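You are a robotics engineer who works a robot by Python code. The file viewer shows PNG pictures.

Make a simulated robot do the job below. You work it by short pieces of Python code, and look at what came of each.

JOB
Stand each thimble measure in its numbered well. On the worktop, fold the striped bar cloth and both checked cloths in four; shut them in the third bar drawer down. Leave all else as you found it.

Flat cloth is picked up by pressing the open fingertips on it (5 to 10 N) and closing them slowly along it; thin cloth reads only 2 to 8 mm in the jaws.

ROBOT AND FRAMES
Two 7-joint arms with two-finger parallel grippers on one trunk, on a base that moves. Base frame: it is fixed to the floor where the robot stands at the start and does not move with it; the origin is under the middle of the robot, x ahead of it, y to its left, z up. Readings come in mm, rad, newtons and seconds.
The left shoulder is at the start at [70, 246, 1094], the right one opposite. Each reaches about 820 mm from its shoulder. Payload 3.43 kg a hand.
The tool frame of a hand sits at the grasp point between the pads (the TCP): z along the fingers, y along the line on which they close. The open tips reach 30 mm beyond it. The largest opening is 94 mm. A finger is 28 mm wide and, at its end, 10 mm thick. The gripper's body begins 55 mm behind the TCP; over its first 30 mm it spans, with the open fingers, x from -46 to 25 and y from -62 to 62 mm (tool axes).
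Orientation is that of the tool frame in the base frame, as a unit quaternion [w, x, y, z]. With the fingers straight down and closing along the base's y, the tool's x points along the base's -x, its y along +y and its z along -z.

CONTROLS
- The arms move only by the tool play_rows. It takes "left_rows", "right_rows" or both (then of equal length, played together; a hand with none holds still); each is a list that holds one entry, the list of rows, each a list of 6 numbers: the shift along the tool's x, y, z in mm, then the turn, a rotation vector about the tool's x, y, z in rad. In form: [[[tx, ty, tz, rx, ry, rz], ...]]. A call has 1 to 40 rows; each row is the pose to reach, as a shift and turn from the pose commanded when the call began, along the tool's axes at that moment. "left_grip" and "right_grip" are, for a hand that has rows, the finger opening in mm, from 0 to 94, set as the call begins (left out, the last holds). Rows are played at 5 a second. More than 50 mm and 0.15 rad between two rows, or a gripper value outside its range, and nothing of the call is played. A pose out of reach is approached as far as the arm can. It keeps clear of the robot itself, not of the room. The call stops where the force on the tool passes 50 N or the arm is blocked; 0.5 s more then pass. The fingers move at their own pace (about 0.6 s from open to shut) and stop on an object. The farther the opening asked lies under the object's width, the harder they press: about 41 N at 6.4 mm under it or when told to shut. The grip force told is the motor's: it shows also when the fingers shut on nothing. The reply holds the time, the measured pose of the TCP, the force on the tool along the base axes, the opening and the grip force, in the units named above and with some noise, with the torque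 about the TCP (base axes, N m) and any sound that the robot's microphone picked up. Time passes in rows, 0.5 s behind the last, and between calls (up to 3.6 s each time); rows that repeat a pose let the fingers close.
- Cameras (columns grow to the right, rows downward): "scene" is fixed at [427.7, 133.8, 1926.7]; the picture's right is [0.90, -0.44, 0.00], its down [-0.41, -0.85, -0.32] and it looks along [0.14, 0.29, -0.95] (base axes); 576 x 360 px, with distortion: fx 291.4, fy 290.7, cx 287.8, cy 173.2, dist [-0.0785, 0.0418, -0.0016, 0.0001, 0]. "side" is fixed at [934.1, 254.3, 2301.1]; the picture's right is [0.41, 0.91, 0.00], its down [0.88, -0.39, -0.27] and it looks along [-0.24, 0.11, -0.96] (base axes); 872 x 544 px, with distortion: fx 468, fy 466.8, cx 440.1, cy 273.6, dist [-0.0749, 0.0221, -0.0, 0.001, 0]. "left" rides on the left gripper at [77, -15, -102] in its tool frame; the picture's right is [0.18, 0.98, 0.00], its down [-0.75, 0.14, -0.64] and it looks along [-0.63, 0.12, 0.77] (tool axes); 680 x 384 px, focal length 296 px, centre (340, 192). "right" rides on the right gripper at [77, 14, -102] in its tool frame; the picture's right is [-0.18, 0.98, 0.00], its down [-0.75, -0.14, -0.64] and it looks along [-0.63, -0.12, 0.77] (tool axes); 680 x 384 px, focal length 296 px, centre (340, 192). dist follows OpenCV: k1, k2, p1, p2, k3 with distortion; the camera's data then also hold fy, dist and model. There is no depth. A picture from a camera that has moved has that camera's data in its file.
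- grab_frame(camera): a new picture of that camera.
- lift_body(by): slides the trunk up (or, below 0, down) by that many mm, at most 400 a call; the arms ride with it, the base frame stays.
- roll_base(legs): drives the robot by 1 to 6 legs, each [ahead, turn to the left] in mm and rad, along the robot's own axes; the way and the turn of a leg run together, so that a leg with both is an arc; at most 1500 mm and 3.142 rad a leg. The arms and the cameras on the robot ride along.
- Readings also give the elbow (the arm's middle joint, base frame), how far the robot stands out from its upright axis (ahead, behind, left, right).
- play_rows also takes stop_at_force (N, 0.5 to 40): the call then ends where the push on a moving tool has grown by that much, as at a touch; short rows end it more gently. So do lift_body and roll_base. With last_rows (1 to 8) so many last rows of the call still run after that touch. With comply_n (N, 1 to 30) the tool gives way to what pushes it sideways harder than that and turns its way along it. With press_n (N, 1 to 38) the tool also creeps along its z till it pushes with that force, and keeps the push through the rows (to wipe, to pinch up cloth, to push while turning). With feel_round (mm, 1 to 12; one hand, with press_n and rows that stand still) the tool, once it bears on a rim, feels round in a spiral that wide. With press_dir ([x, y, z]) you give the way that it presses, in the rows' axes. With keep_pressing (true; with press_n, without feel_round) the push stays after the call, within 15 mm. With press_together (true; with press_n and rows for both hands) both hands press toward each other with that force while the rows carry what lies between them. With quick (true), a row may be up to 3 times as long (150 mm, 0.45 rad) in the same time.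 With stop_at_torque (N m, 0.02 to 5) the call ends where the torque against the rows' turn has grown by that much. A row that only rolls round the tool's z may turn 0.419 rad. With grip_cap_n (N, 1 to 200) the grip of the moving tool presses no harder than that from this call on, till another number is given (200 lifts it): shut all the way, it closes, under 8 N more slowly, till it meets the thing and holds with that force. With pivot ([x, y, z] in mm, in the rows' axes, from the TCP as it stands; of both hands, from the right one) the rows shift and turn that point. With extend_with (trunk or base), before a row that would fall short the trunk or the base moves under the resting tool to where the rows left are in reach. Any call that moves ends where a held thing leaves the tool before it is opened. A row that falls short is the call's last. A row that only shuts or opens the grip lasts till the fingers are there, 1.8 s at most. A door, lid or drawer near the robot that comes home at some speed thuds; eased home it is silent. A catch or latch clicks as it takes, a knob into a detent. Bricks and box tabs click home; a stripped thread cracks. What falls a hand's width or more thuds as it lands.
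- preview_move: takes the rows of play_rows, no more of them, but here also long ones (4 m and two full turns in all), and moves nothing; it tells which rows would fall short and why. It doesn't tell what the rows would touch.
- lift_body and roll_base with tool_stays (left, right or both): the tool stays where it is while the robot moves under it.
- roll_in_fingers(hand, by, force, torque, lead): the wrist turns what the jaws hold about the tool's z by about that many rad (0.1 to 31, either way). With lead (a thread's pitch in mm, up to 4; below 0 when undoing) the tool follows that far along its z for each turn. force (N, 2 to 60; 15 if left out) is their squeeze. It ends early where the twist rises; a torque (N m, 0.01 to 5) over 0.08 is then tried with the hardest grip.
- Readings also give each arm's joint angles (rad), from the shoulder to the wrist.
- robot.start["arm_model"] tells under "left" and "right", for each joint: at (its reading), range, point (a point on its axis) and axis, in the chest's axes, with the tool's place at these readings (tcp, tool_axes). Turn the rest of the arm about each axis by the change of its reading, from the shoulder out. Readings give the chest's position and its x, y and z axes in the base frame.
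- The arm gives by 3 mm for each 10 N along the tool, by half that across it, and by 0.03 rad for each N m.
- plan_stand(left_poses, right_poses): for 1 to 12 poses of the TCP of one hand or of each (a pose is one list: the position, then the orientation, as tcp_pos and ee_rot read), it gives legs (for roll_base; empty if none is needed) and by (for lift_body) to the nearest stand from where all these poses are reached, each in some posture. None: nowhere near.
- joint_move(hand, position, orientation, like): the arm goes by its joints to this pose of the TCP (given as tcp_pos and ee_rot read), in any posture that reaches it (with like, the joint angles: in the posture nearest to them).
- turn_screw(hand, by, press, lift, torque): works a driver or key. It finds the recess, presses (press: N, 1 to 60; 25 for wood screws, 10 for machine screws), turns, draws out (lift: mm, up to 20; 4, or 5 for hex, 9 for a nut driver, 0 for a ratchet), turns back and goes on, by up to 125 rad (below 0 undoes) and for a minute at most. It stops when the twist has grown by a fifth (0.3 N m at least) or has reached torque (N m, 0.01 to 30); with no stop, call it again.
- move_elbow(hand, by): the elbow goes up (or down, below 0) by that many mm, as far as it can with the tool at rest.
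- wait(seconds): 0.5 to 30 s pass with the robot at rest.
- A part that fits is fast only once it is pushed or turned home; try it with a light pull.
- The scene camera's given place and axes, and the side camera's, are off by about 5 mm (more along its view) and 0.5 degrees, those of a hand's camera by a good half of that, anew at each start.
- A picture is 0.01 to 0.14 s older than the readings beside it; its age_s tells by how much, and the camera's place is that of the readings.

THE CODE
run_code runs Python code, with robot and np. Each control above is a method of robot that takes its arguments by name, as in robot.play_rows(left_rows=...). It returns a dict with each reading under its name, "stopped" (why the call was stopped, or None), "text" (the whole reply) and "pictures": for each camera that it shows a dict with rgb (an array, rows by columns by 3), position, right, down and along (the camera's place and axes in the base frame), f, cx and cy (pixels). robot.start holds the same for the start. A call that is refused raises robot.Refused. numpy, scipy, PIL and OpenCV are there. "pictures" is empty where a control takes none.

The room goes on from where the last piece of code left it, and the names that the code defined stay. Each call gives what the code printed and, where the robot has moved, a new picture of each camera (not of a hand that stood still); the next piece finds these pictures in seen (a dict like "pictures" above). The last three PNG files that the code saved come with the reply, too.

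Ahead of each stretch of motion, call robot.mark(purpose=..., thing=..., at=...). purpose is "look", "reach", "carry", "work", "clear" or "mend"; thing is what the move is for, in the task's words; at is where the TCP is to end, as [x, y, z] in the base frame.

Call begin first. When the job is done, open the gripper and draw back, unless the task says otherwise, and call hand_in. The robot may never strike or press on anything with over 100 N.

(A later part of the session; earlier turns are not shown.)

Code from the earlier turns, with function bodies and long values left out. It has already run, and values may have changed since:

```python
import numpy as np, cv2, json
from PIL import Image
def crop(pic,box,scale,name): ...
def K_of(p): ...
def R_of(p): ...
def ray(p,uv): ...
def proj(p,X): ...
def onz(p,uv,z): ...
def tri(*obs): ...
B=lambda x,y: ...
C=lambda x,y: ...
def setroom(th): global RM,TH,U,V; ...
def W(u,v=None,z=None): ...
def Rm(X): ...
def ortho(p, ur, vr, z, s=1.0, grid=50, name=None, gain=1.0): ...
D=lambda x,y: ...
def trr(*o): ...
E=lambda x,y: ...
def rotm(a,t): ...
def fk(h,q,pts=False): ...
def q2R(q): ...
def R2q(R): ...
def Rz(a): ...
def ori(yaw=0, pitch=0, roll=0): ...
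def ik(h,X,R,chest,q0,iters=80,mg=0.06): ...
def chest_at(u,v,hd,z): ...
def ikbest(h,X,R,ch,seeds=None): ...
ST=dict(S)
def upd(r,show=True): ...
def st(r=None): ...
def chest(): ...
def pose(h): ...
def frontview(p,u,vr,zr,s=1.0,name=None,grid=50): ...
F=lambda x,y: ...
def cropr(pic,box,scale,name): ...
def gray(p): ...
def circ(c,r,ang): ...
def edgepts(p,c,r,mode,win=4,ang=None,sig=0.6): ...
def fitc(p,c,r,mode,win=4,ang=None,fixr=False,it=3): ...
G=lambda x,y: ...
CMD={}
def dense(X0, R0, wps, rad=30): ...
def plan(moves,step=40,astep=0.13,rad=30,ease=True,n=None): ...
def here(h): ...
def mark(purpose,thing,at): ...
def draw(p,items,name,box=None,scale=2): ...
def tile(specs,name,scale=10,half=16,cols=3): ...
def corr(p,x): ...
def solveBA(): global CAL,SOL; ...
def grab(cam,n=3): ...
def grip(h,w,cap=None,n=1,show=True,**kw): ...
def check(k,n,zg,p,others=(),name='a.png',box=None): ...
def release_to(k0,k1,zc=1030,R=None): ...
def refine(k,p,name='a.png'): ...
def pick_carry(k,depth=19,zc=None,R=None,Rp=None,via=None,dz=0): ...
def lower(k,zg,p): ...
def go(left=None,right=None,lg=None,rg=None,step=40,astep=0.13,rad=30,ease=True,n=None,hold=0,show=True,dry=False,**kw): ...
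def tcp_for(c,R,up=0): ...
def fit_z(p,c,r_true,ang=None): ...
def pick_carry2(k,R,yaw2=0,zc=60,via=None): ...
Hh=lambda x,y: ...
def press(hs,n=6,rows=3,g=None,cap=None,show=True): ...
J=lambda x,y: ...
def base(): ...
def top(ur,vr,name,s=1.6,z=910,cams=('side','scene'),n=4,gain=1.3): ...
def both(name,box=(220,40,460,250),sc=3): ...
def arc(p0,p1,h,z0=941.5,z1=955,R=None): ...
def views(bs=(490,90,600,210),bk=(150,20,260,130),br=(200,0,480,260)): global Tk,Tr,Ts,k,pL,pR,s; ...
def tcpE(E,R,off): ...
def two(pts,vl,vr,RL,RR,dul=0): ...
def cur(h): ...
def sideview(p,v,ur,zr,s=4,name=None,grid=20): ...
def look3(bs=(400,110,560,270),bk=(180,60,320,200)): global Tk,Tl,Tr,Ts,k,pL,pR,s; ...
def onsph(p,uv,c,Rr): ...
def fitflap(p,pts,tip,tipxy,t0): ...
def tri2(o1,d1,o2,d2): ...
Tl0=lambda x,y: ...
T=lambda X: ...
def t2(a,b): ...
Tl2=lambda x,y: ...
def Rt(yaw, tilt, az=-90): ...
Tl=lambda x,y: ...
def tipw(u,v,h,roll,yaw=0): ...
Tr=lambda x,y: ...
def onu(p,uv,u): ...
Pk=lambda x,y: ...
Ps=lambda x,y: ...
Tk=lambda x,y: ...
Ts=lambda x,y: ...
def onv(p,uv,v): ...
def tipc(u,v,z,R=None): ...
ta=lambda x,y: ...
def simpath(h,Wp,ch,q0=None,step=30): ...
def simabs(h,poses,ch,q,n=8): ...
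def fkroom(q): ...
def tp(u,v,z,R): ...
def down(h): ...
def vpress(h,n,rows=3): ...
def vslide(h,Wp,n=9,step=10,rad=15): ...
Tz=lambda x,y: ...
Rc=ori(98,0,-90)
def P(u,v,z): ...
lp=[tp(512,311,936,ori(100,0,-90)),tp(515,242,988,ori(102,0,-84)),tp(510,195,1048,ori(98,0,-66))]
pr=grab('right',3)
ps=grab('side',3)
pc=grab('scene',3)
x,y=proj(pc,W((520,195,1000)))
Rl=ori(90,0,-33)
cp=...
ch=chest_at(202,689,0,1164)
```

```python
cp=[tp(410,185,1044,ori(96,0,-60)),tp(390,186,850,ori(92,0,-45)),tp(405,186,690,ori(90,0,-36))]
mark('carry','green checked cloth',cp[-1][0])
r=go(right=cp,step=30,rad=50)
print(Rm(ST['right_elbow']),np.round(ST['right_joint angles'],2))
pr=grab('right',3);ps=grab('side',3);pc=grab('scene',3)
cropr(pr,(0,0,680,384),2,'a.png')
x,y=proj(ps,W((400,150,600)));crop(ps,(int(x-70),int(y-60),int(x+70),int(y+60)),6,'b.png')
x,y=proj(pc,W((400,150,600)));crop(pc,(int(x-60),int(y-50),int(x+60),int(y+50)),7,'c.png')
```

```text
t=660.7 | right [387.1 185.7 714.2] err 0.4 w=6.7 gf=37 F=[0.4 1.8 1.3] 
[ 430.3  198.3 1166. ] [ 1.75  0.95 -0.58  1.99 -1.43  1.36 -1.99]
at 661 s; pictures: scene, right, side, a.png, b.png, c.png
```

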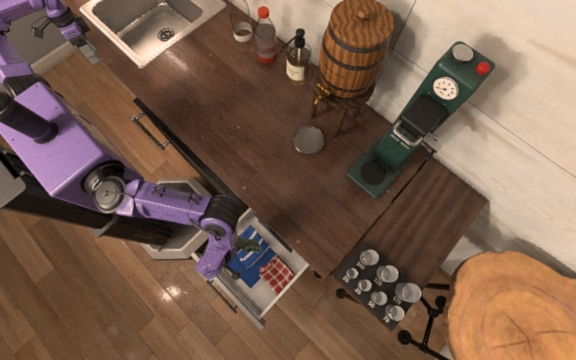

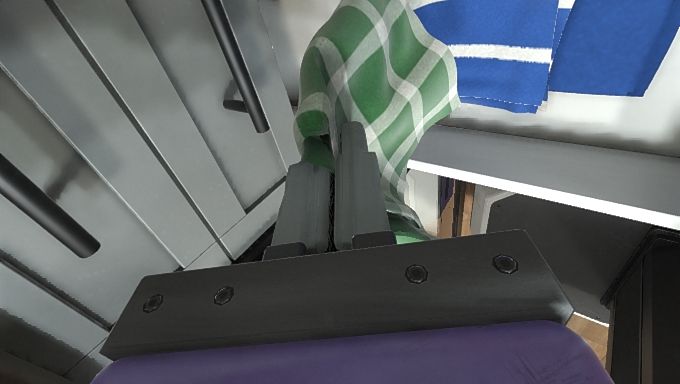

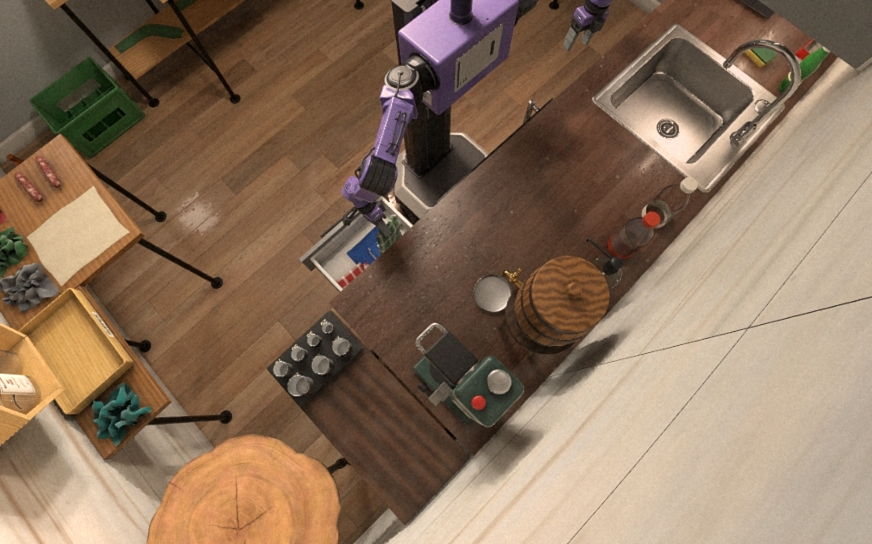

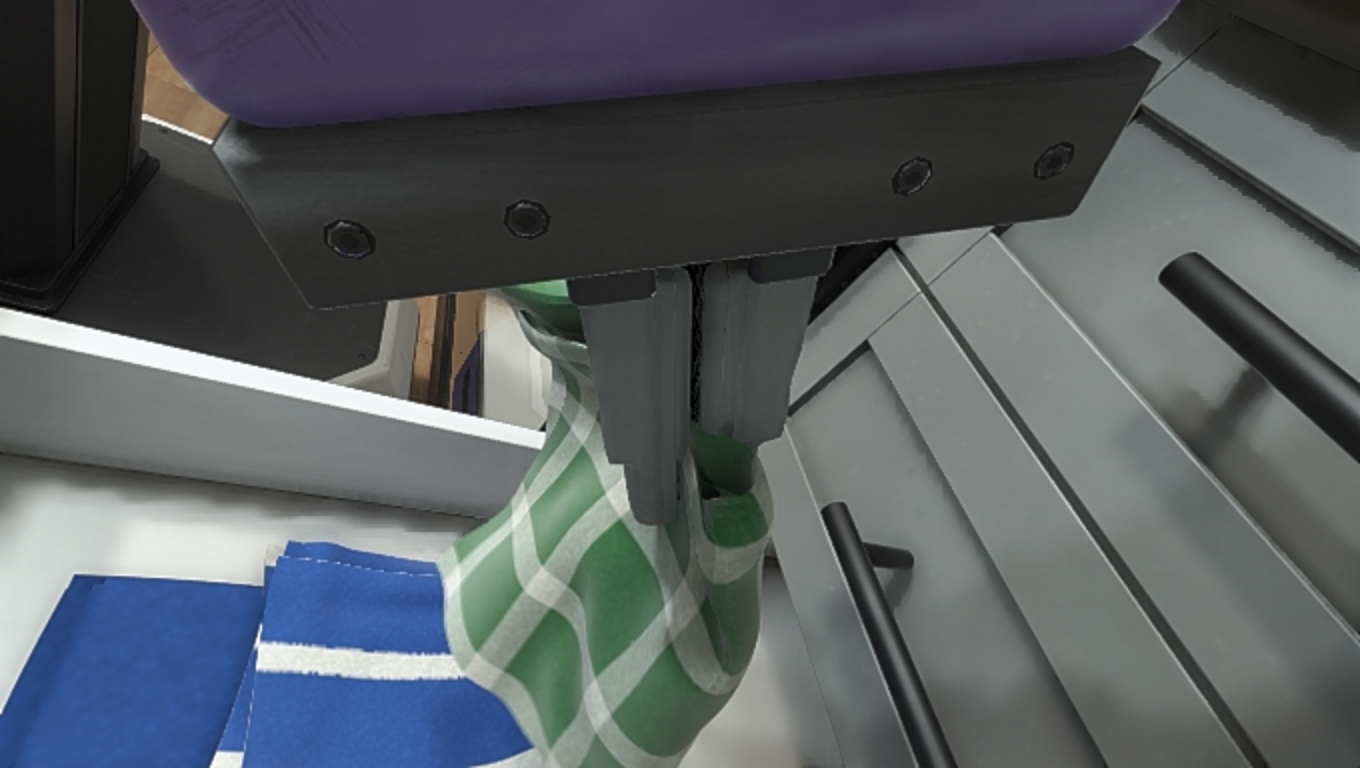

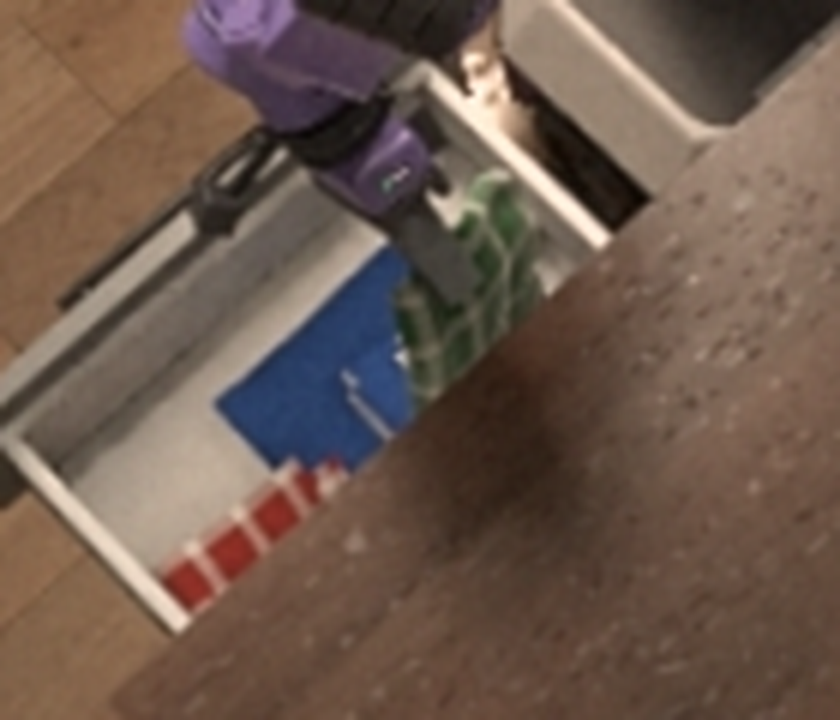

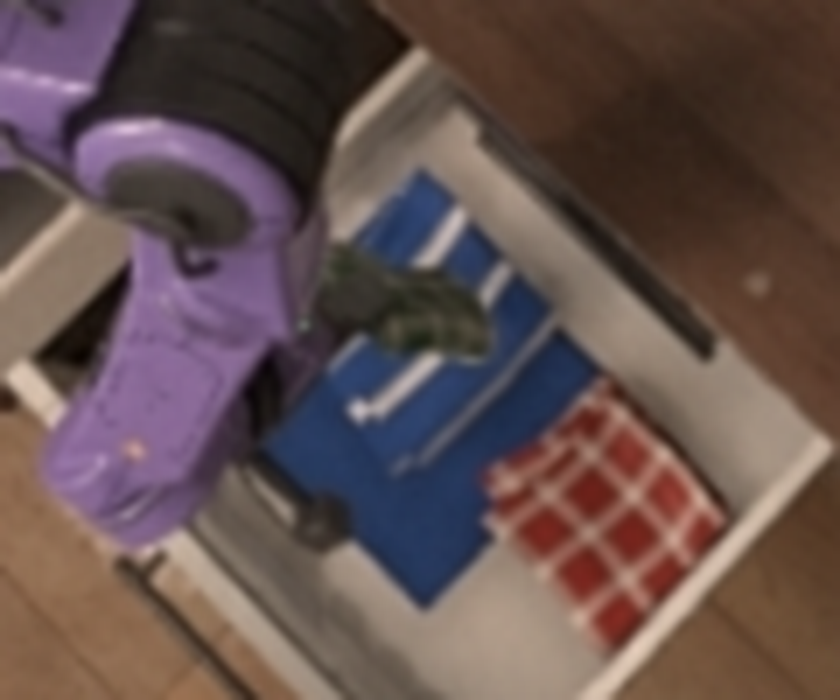

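```python
tip=np.array([405,186,690.])
for nm,px in (('corner',(440,555)),('hem1',(462,668)),('hem2',(545,765)),('leftfold',(500,290))):
    uv=Tr(*px); d=ray(pr,uv)@RM; o=np.array(pr['position'])@RM; d/=np.linalg.norm(d)
    print(nm,[ (np.round(o+d*t),round(np.linalg.norm(o+d*t-tip))) for t in (200,220,240,260,280)])
x0,y0=proj(pc,W((400,150,600)));x0=int(x0-60);y0=int(y0-50)
for z in (580,610,640): print('spine end',z,Rm(onz(pc,(x0+490/7,y0+345/7),z)))
x1,y1=proj(ps,W((400,150,600)));x1=int(x1-70);y1=int(y1-60)
for z in (640,670,700): print('left fold end',z,Rm(onz(ps,(x1+495/6,y1+172/6),z)))
```

```text
corner [(array([369., 196., 614.]), 85), (array([375., 205., 597.]), 100), (array([380., 214., 580.]), 116), (array([385., 223., 563.]), 134), (array([391., 231., 545.]), 152)]
hem1 [(array([381., 166., 605.]), 90), (array([387., 172., 587.]), 105), (array([394., 178., 569.]), 122), (array([400., 184., 551.]), 139), (array([406., 190., 533.]), 157)]
hem2 [(array([404., 140., 608.]), 94), (array([413., 143., 591.]), 109), (array([421., 146., 573.]), 125), (array([430., 149., 555.]), 142), (array([439., 153., 538.]), 160)]
leftfold [(array([366., 261., 667.]), 88), (array([371., 276., 655.]), 103), (array([376., 292., 643.]), 119), (array([381., 307., 631.]), 137), (array([386., 322., 619.]), 155)]
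spine end 580 [432.9 123.6 580. ]
spine end 610 [433.3 120.3 610. ]
spine end 640 [433.7 117.  640. ]
left fold end 640 [352.  264.2 640. ]
left fold end 670 [363.1 257.8 670. ]
left fold end 700 [374.1 251.3 700. ]
at 661 s; pictures: none, as the robot has not moved
```

```python
Rl=ori(90,0,-33)
dp=[tp(478,190,632,Rl),tp(486,190,604,Rl),tp(436,190,595,Rl),tp(412,190,576,Rl)]
mark('carry','green checked cloth',tp(365,190,515,Rl)[0])
r=go(right=dp,step=14,rad=10)
print(Rm(ST['right_elbow']))
pr=grab('right',3);pc=grab('scene',3)
cropr(pr,(0,0,680,384),2,'a.png')
x,y=proj(pc,W((400,150,550)));crop(pc,(int(x-50),int(y-45),int(x+50),int(y+45)),8,'c.png')
```

```text
t=664.8 | right [395.4 189.7 600.9] err 0.5 w=6.7 gf=36 F=[-0.1  1.8  1.8] 
[ 424.2  213.4 1068. ]
at 665 s; pictures: scene, right, side, a.png, c.png
```

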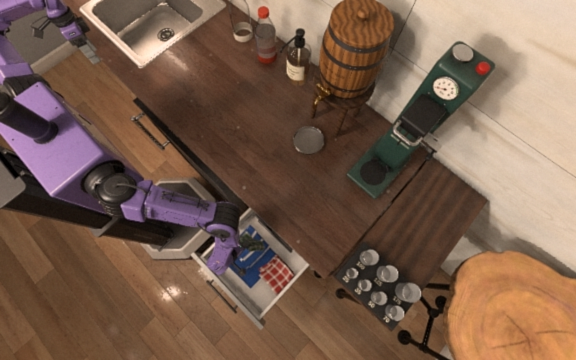

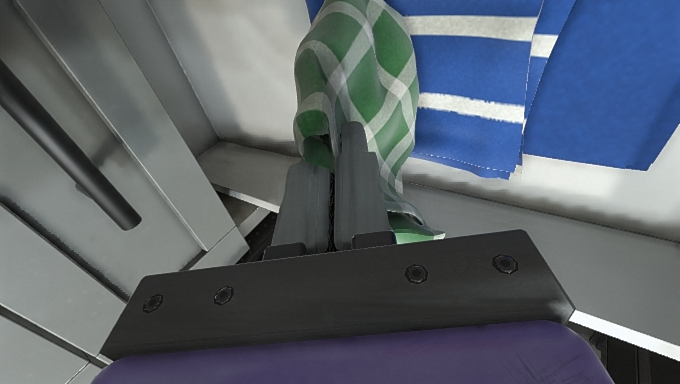

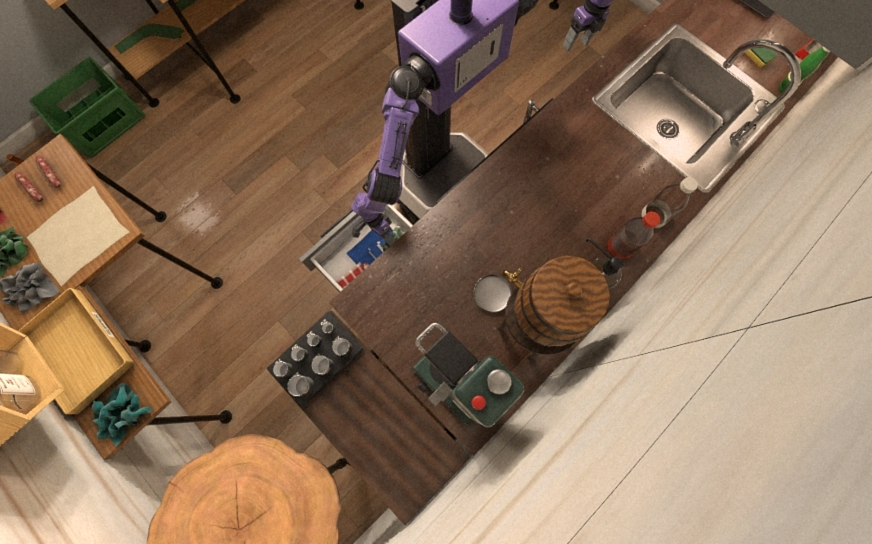

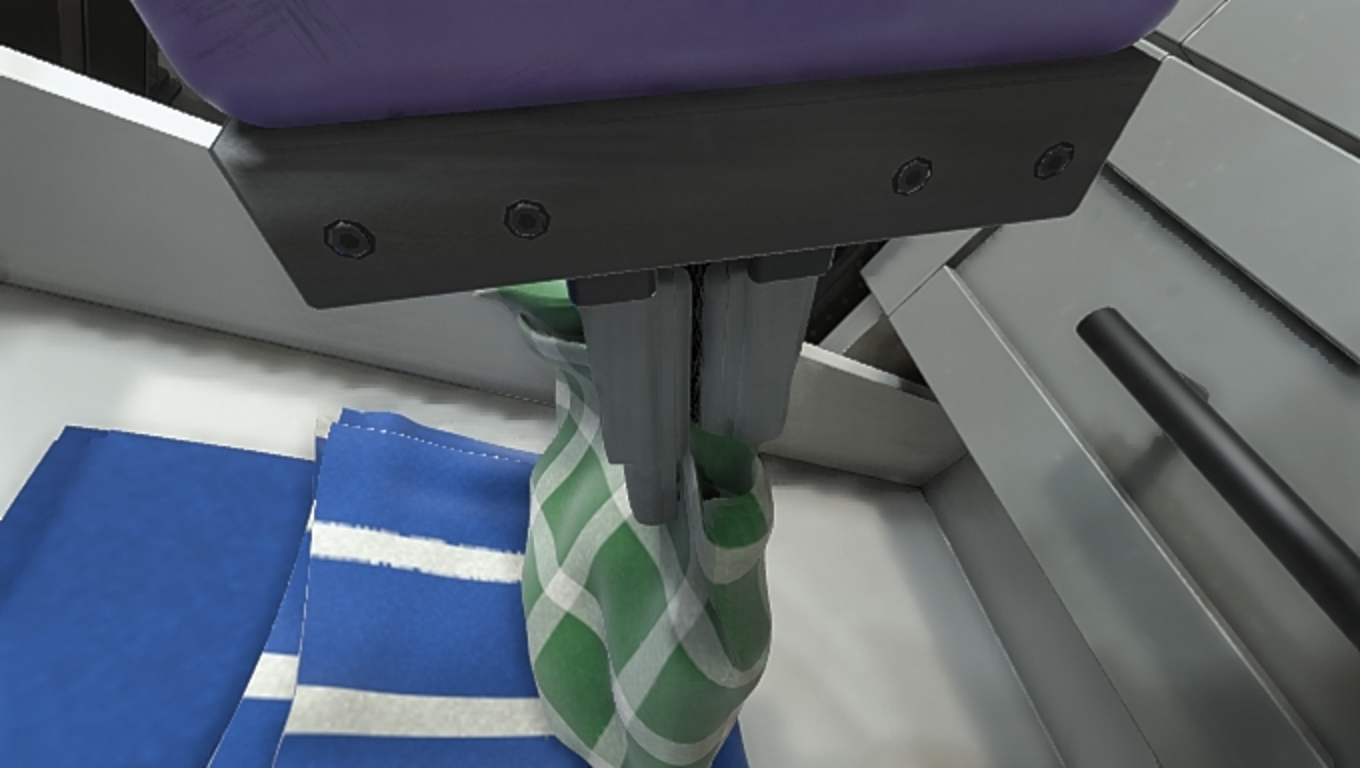

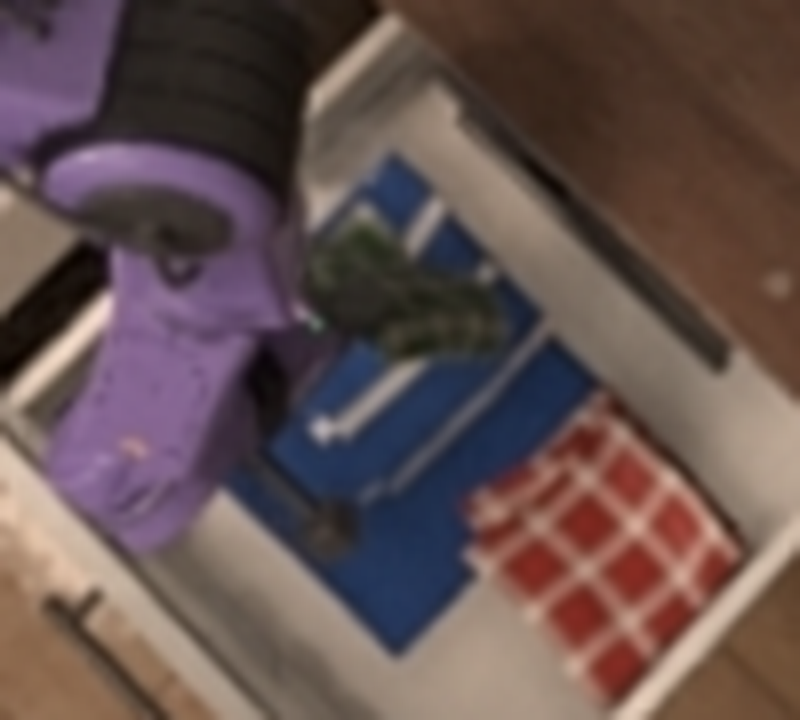

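```python
dp=[tp(378,190,546,Rl),tp(356,190,520,Rl),tp(351,190,507,Rl)]
mark('carry','green checked cloth',dp[-1][0])
r=go(right=dp,step=11,rad=10)
print(Rm(ST['right_elbow']))
pr=grab('right',3);pc=grab('scene',3)
cropr(pr,(0,0,680,384),2,'a.png')
x,y=proj(pc,W((400,150,550)));crop(pc,(int(x-50),int(y-45),int(x+50),int(y+45)),8,'c.png')
```

```text
t=667.6 | right [334.1 190.6 532. ] err 0.8 w=6.7 gf=36 F=[0.  2.7 2.2] 
[387.4 243.3 984. ]
at 668 s; pictures: scene, right, side, a.png, c.png
```

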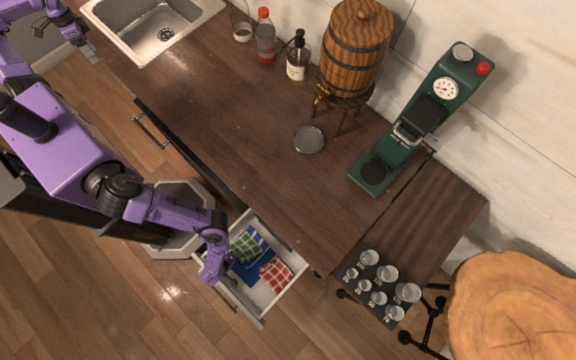

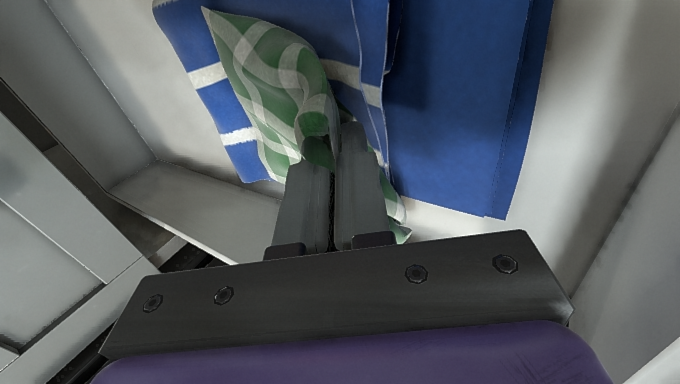

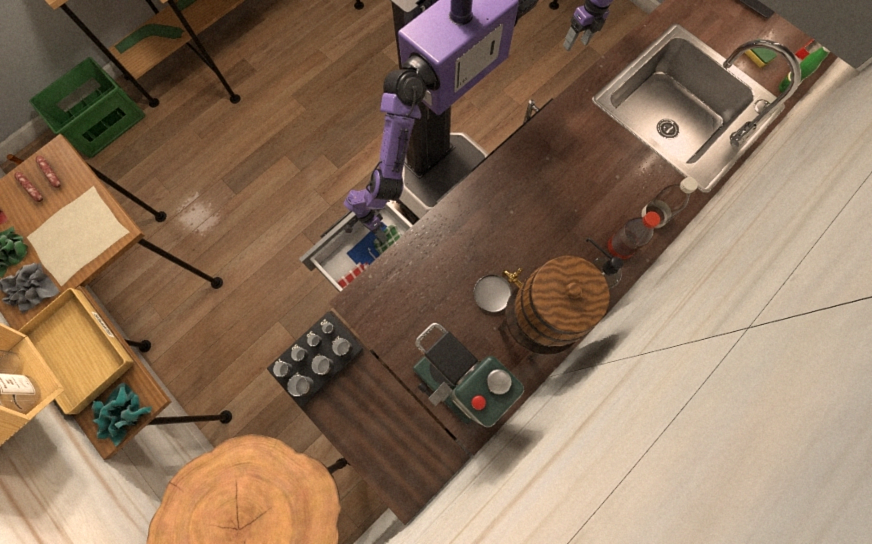

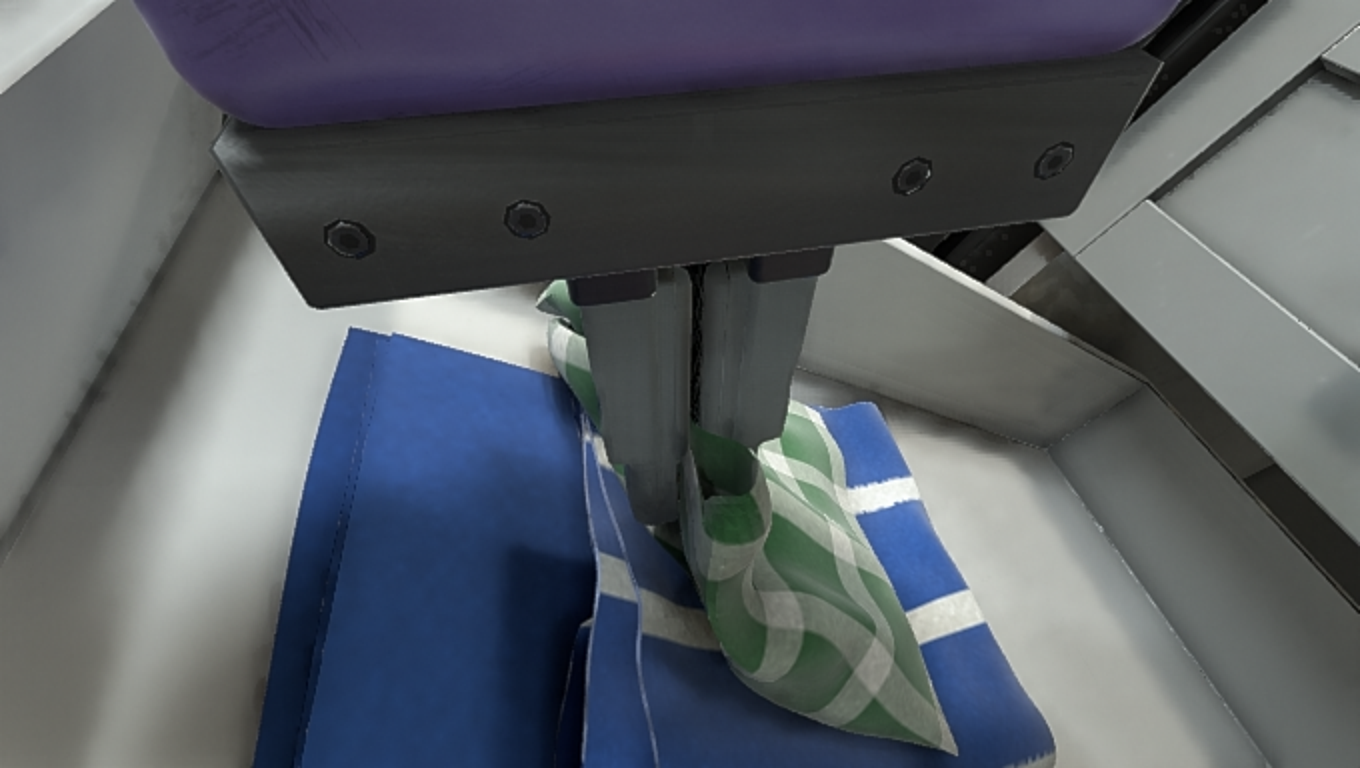

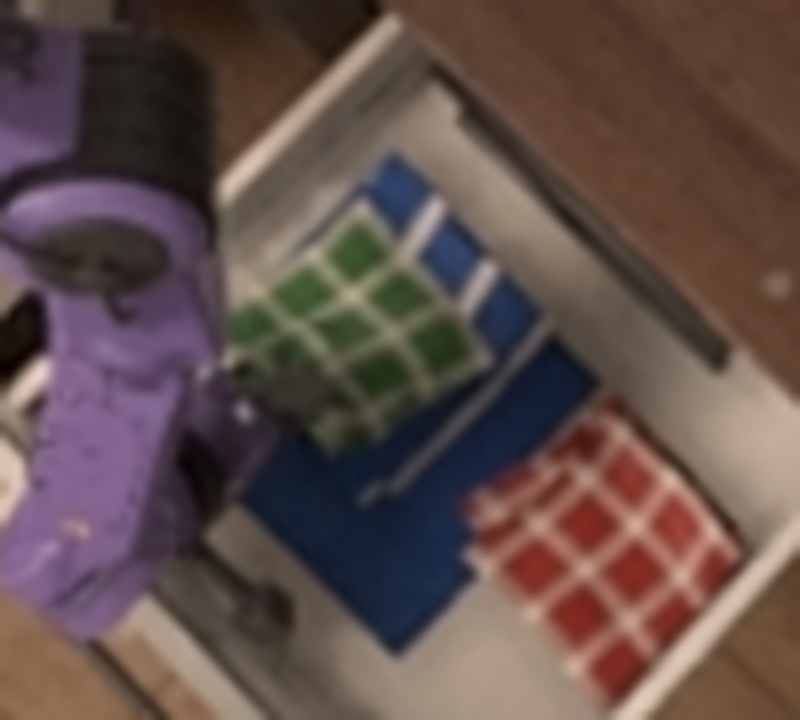

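```python
cl=[tp(334,190,522,Rl),tp(316,190,565,Rl),tp(300,186,640,Rl)]
mark('clear','green checked cloth',cl[-1][0])
grip('right',34,n=1)
r=go(right=cl,step=14,rad=15)
print(Rm(ST['right_elbow']))
pr=grab('right',3);pc=grab('scene',3)
cropr(pr,(0,0,680,384),2,'a.png')
x,y=proj(pc,W((400,150,550)));crop(pc,(int(x-50),int(y-45),int(x+50),int(y+45)),8,'c.png')
```

```text
grip right t=668.1 None [334.1 190.6 531.9] 33.6 0.1 [0.3 2.5 2.2]
t=671.0 | right [283.3 185.7 664.8] err 0.6 w=33.6 gf=0 F=[-0.5  2.3  1.7] 
[ 388.4  186.3 1087.1]
at 671 s; pictures: scene, right, side, a.png, c.png
```

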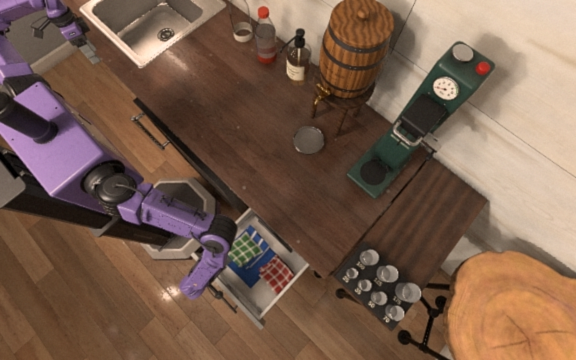

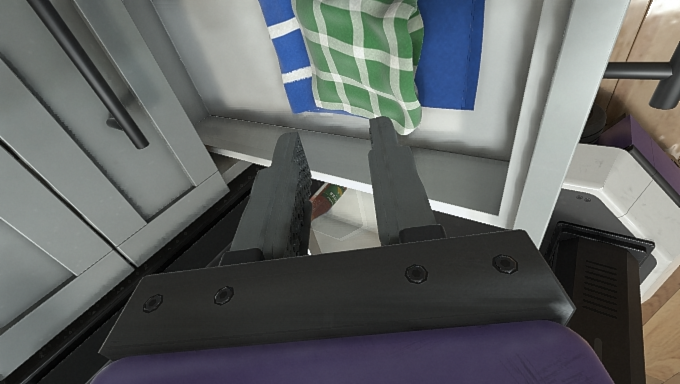

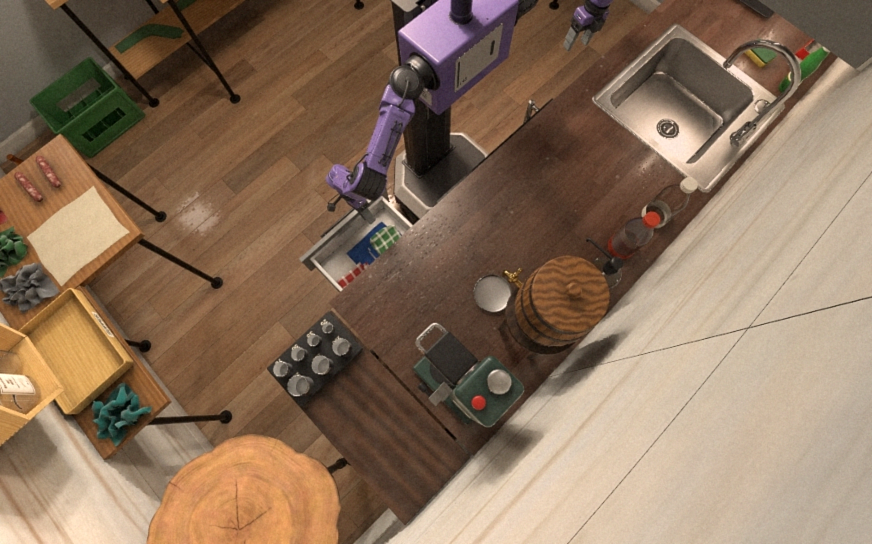

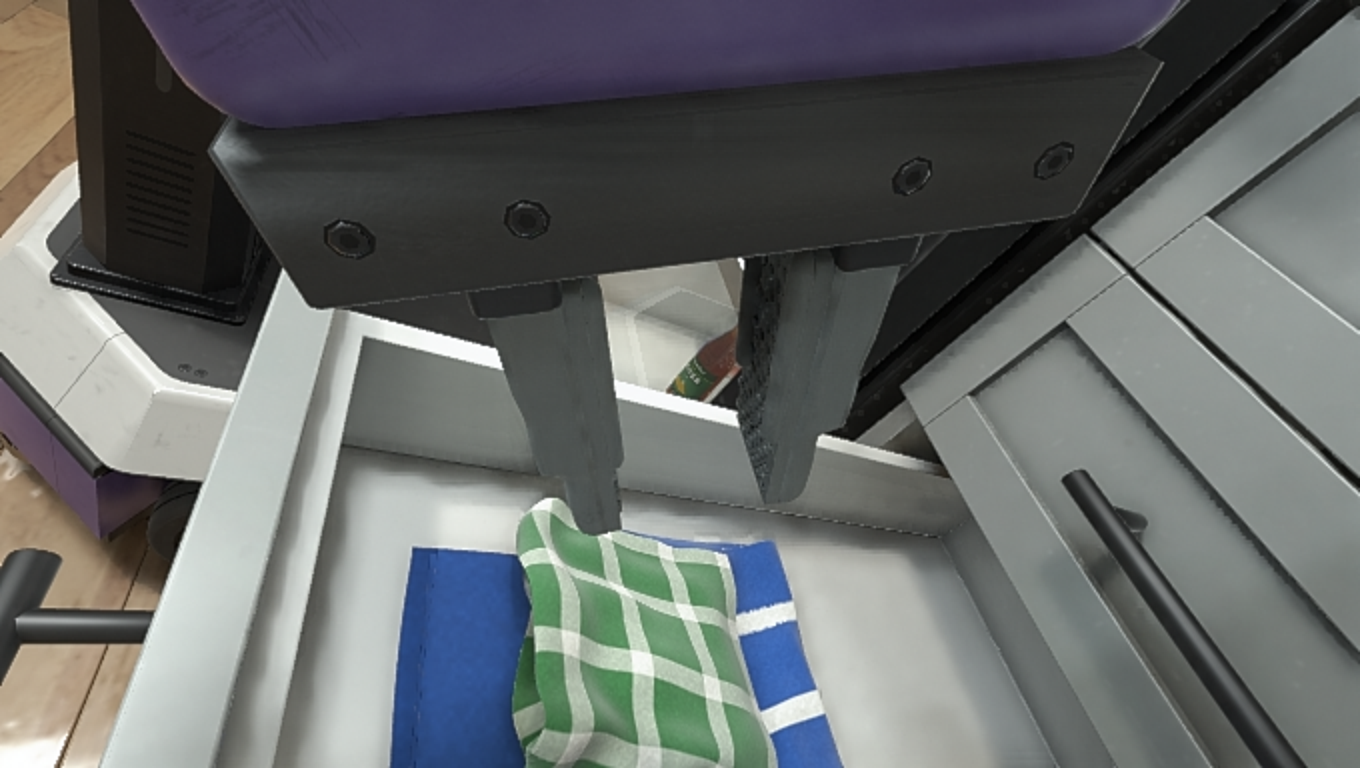

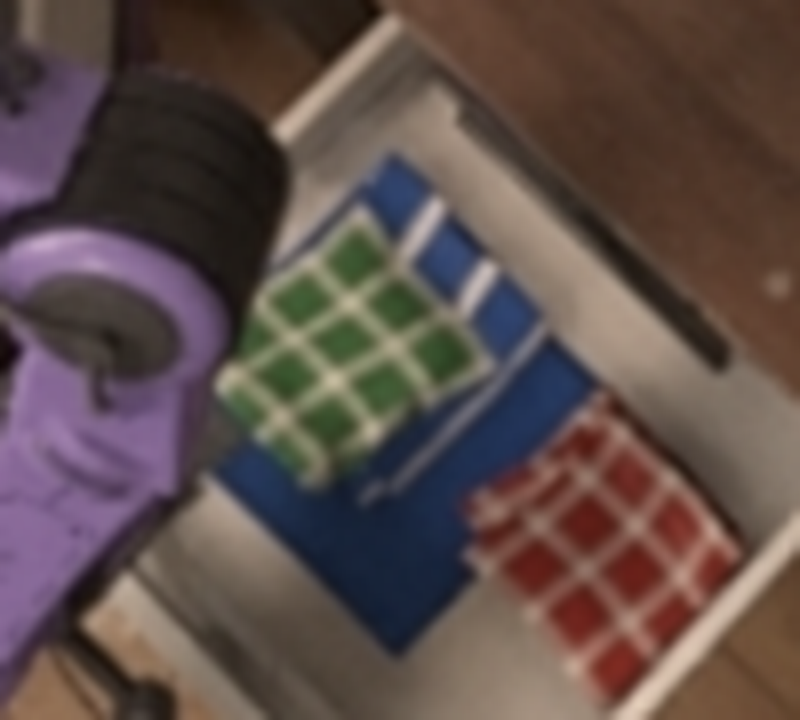

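```python
x0,y0=proj(pc,W((400,150,550)));x0=int(x0-50);y0=int(y0-45)
def tri2(pa,ua,pb,ub):
    da=ray(pa,ua);db=ray(pb,ub);oa=np.array(pa['position']);ob=np.array(pb['position'])
    t=np.linalg.lstsq(np.c_[da,-db],ob-oa,rcond=None)[0];A=oa+da*t[0];B=ob+db*t[1]
    return Rm(A),np.linalg.norm(A-B).round(1)
for hp,sp in (((572,645),(283,412)),((637,663),(335,378)),((710,688),(385,345)),((575,742),(325,455)),((645,752),(370,415)),((725,565),(360,210))):
    print(tri2(pr,Tr(*hp),pc,(x0+sp[0]/8-.5,y0+sp[1]/8-.5)))
Rh=ori(90,0,-52)
for dz in (60,80):
    print('dz',dz)
    q=np.array(ST['right_joint angles'])
    q=simabs('right',[(Rm(ST['right_tcp_pos']),Rl),((190,165,665),ori(90,0,-44)),((128,158,536+dz),Rh)],chest_at(202,689,0,1164),q)
    q=simabs('right',[((128,158,536),Rh),((150.5,158,515.3),Rh),((270,158,515.3),Rh),((390,158,515.3),Rh),((510.5,158,515.3),Rh),((470,158,548),Rh),((380,158,640),Rh)],chest_at(202,689,0,1164-dz),q)
```

```text
(array([331.3, 190.7, 505.6]), np.float64(1.2))
(array([365.4, 185.2, 499.2]), np.float64(0.4))
(array([400.5, 172.8, 502.5]), np.float64(4.0))
(array([331. , 155.7, 503.1]), np.float64(0.8))
(array([365.2, 151.2, 496.5]), np.float64(3.6))
(array([446.4, 246. , 481.6]), np.float64(3.4))
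dz 60
[190 165 665] emax 0 elbow [ 303.8  186.5 1029.4] [ 0.44  1.11  0.25  1.47 -1.78  2.   -2.25]
[128 158 596] emax 0 elbow [196.  268.4 943.6] [-0.22  0.69  0.5   0.67 -1.49  2.14 -2.03]
[150. 158. 515.] emax 0 elbow [197.7 274.9 878. ] [-0.21  0.67  0.53  0.6  -1.43  2.02 -1.95]
[270. 158. 515.] emax 0 elbow [299.7 230.5 906.7] [ 0.28  0.86  0.44  1.04 -1.54  1.87 -2.02]
[390. 158. 515.] emax 0 elbow [354.7 214.9 942.8] [ 0.63  0.94  0.4   1.18 -1.48  1.56 -1.93]
[510. 158. 515.] emax 0 elbow [393.7 220.7 960.5] [ 0.85  0.91  0.4   1.14 -1.38  1.25 -1.79]
[470 158 548] emax 0 elbow [378.  195.1 993.7] [ 0.95  1.06  0.34  1.35 -1.48  1.32 -1.91]
[380 158 640] emax 0 elbow [ 208.8  158.6 1092.1] [ 1.3   1.8   0.32  1.73 -1.97  0.96 -1.94]
dz 80
[190 165 665] emax 0 elbow [ 303.8  186.5 1029.4] [ 0.44  1.11  0.25  1.47 -1.78  2.   -2.25]
[128 158 616] emax 0 elbow [215.3 251.8 951.7] [-0.14  0.77  0.48  0.84 -1.61  2.24 -2.15]
[150. 158. 515.] emax 0 elbow [220.7 256.4 866.3] [-0.11  0.75  0.49  0.79 -1.54  2.13 -2.07]
[270. 158. 515.] emax 0 elbow [309.2 217.4 903.5] [ 0.35  0.93  0.41  1.16 -1.6   1.9  -2.08]
[390. 158. 515.] emax 0 elbow [358.6 203.1 943.3] [ 0.72  1.01  0.35  1.29 -1.52  1.57 -1.97]
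[510. 158. 515.] emax 0 elbow [396.3 209.4 962.2] [ 0.96  0.97  0.34  1.25 -1.4   1.25 -1.83]
[470 158 548] emax 0 elbow [374.4 185.1 995.3] [ 1.07  1.12  0.27  1.44 -1.51  1.3  -1.94]
[380 158 640] emax 0 elbow [ 344.9  161.  1072.6] [ 1.77  1.28 -0.53  1.8  -1.74  1.52 -2.09]
at 671 s; pictures: none, as the robot has not moved
```

```python
ap=[((190,166,668),ori(90,0,-44)),((132,158,640),Rh),((126,158,610),Rh)]
r=go(right=ap,dry=True)
assert 'every row' in r['text']
mark('reach','third bar drawer handle',(150.5,158,515.3))
r=go(right=ap,rg=28,step=30,rad=25)
r=robot.lift_body(by=-70);upd(r,False);CMD.clear();st()
print(Rm(ST['right_elbow']),Rm(ST['chest position']))
pr=grab('right',3)
im=np.array(Image.fromarray(pr['rgb']).rotate(180).resize((1360,768),Image.BICUBIC))
for v in (16,80,158,216):
    x,y=proj(pr,W((158.5,v,509)));cv2.circle(im,(int((680-x-.5)*2),int((384-y-.5)*2)),4,(255,0,0),-1)
Image.fromarray(im).save('a.png')
```

```text
every row is in reach
t=673.1 | right [125.2 158.4 610.9] err 1.2 w=27.5 gf=0 F=[0.1 2.8 2.4] 
t=674.5 stop=None
 left room [ 499.6  960.2 1075.3] w=60.5 gf=0 F=[ 0.3 -0.4 -0.1] q=[ 2.59  1.51  1.17  2.36 -0.07 -2.32  1.57]
 right room [125.9 157.7 541.1] w=27.5 gf=0 F=[0.5 3.  2. ] q=[-0.18  0.74  0.5   0.79 -1.58  2.22 -2.12]
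[208.8 257.  879. ] [ 203.2  688.9 1093.3]
at 674 s; pictures: scene, right, left, side, a.png
```

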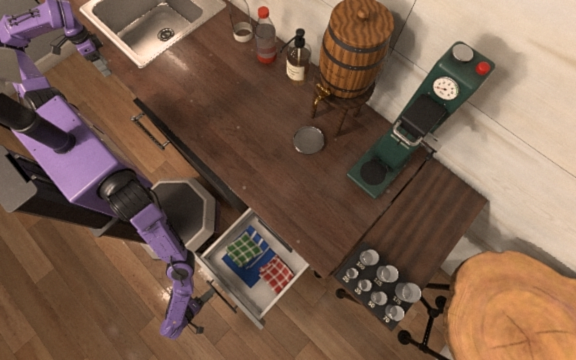

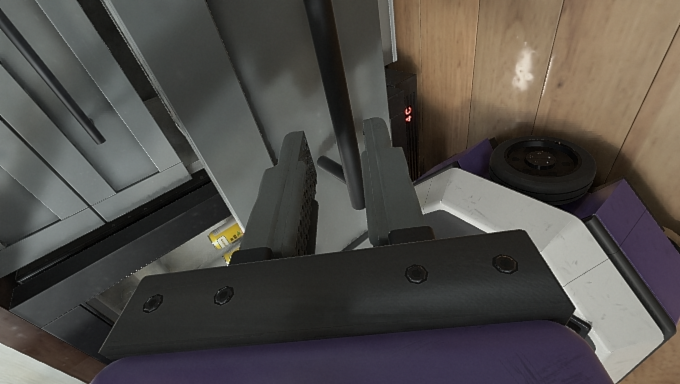

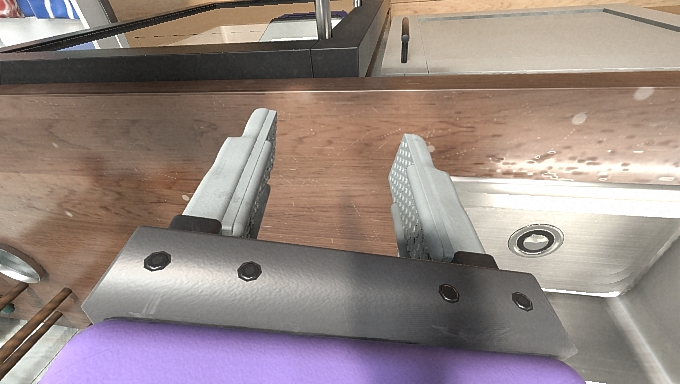

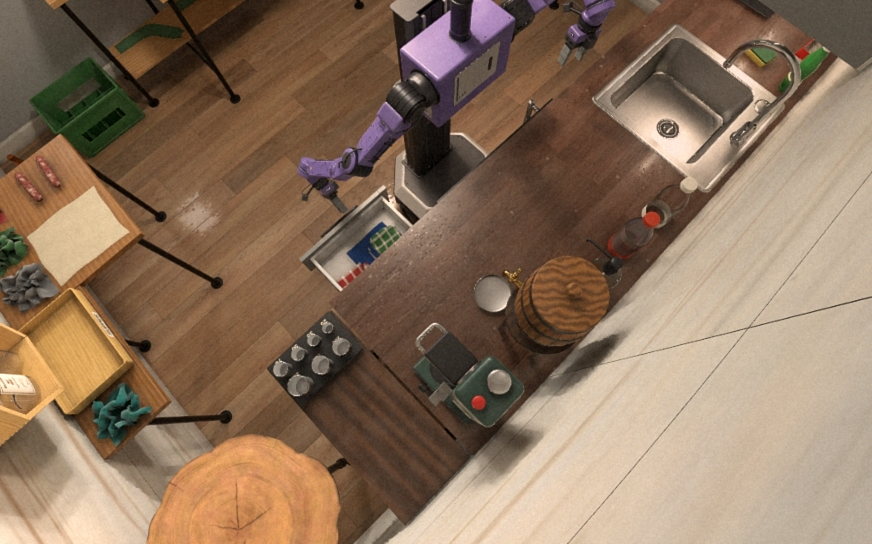

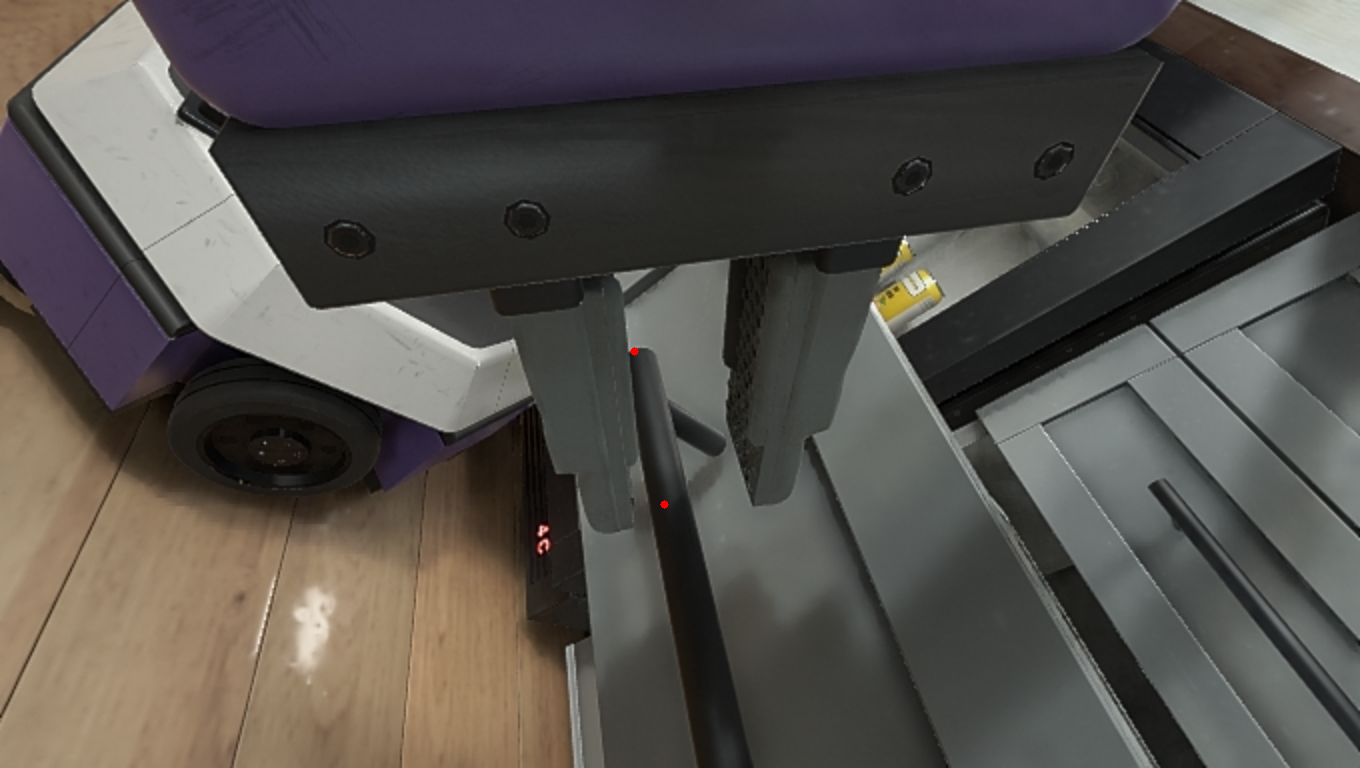

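```python
pc=grab('scene',8)
ortho(pc,(200,540),(-90,320),490,3,50,'a.png',1.3)
pl=grab('left',3)
crop(pl,(0,0,160,90),7,'b.png')
```

```text
at 674 s; pictures: a.png, b.png
```

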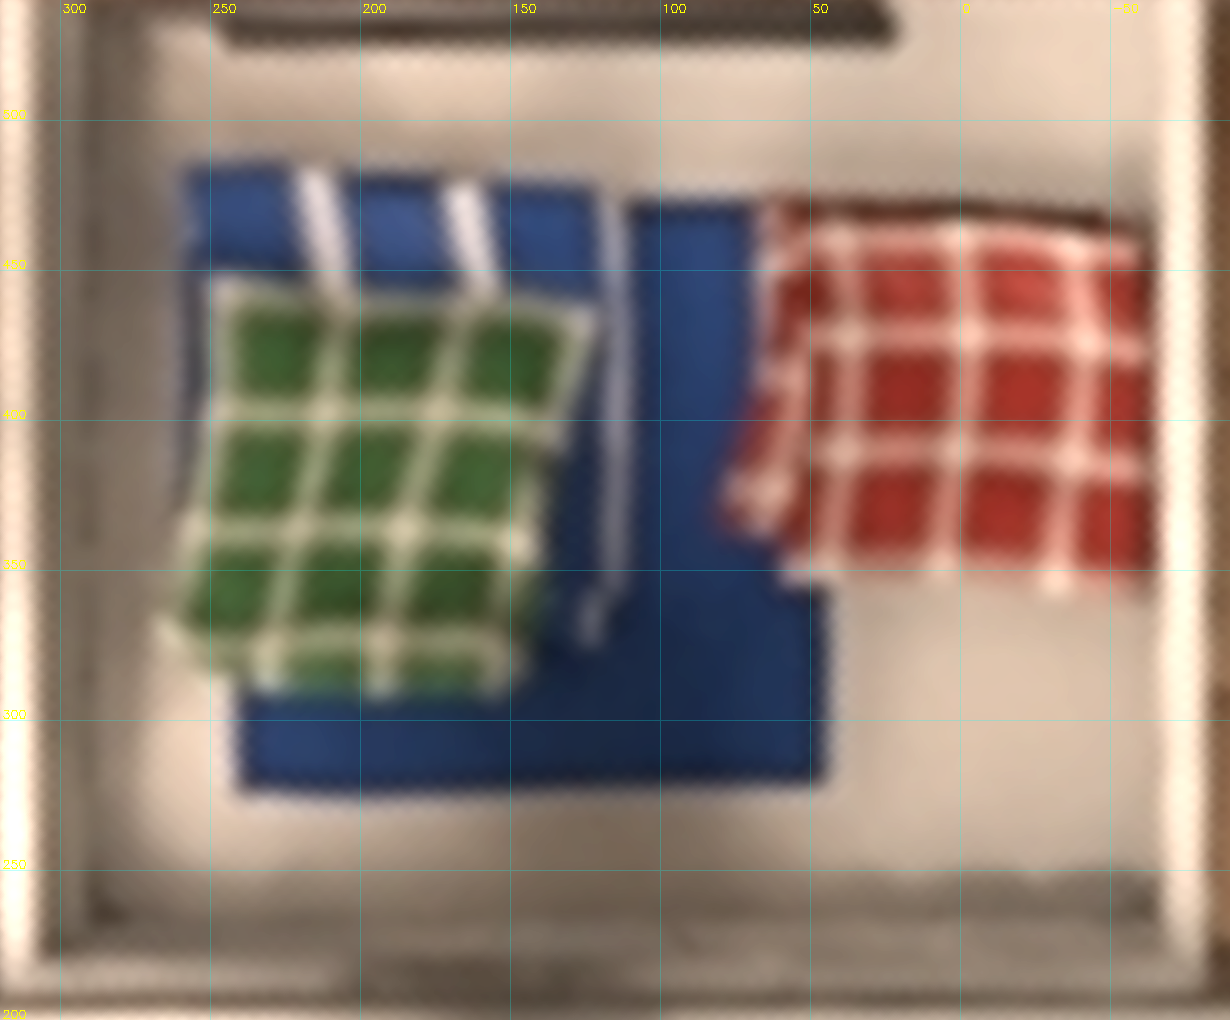

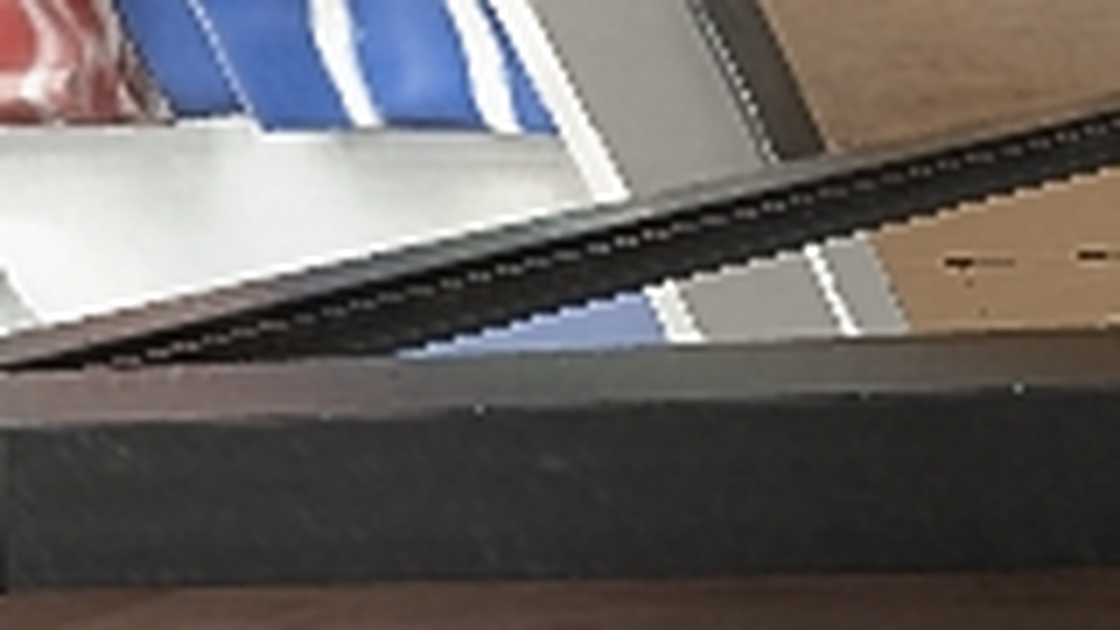

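```python
gp=[((135,158,529),Rh),((151.3,158,516),Rh)]
mark('reach','third bar drawer handle',gp[-1][0])
r=go(right=gp,step=12,rad=6)
r=grip('right',0,cap=200,n=2)
r=go(right=[((490,158,516),Rh)],dry=True)
pr=grab('right',2);cropr(pr,(0,0,680,384),2,'a.png')
```

```text
t=675.7 | right [151.1 158.5 515.6] err 0.6 w=27.5 gf=0 F=[0.6 3.2 2.4] 
grip right t=676.4 None [151.7 158.3 516.3] 11.5 41.5 [1.4 3.1 5.7]
every row is in reach
at 676 s; pictures: scene, right, side, a.png
```

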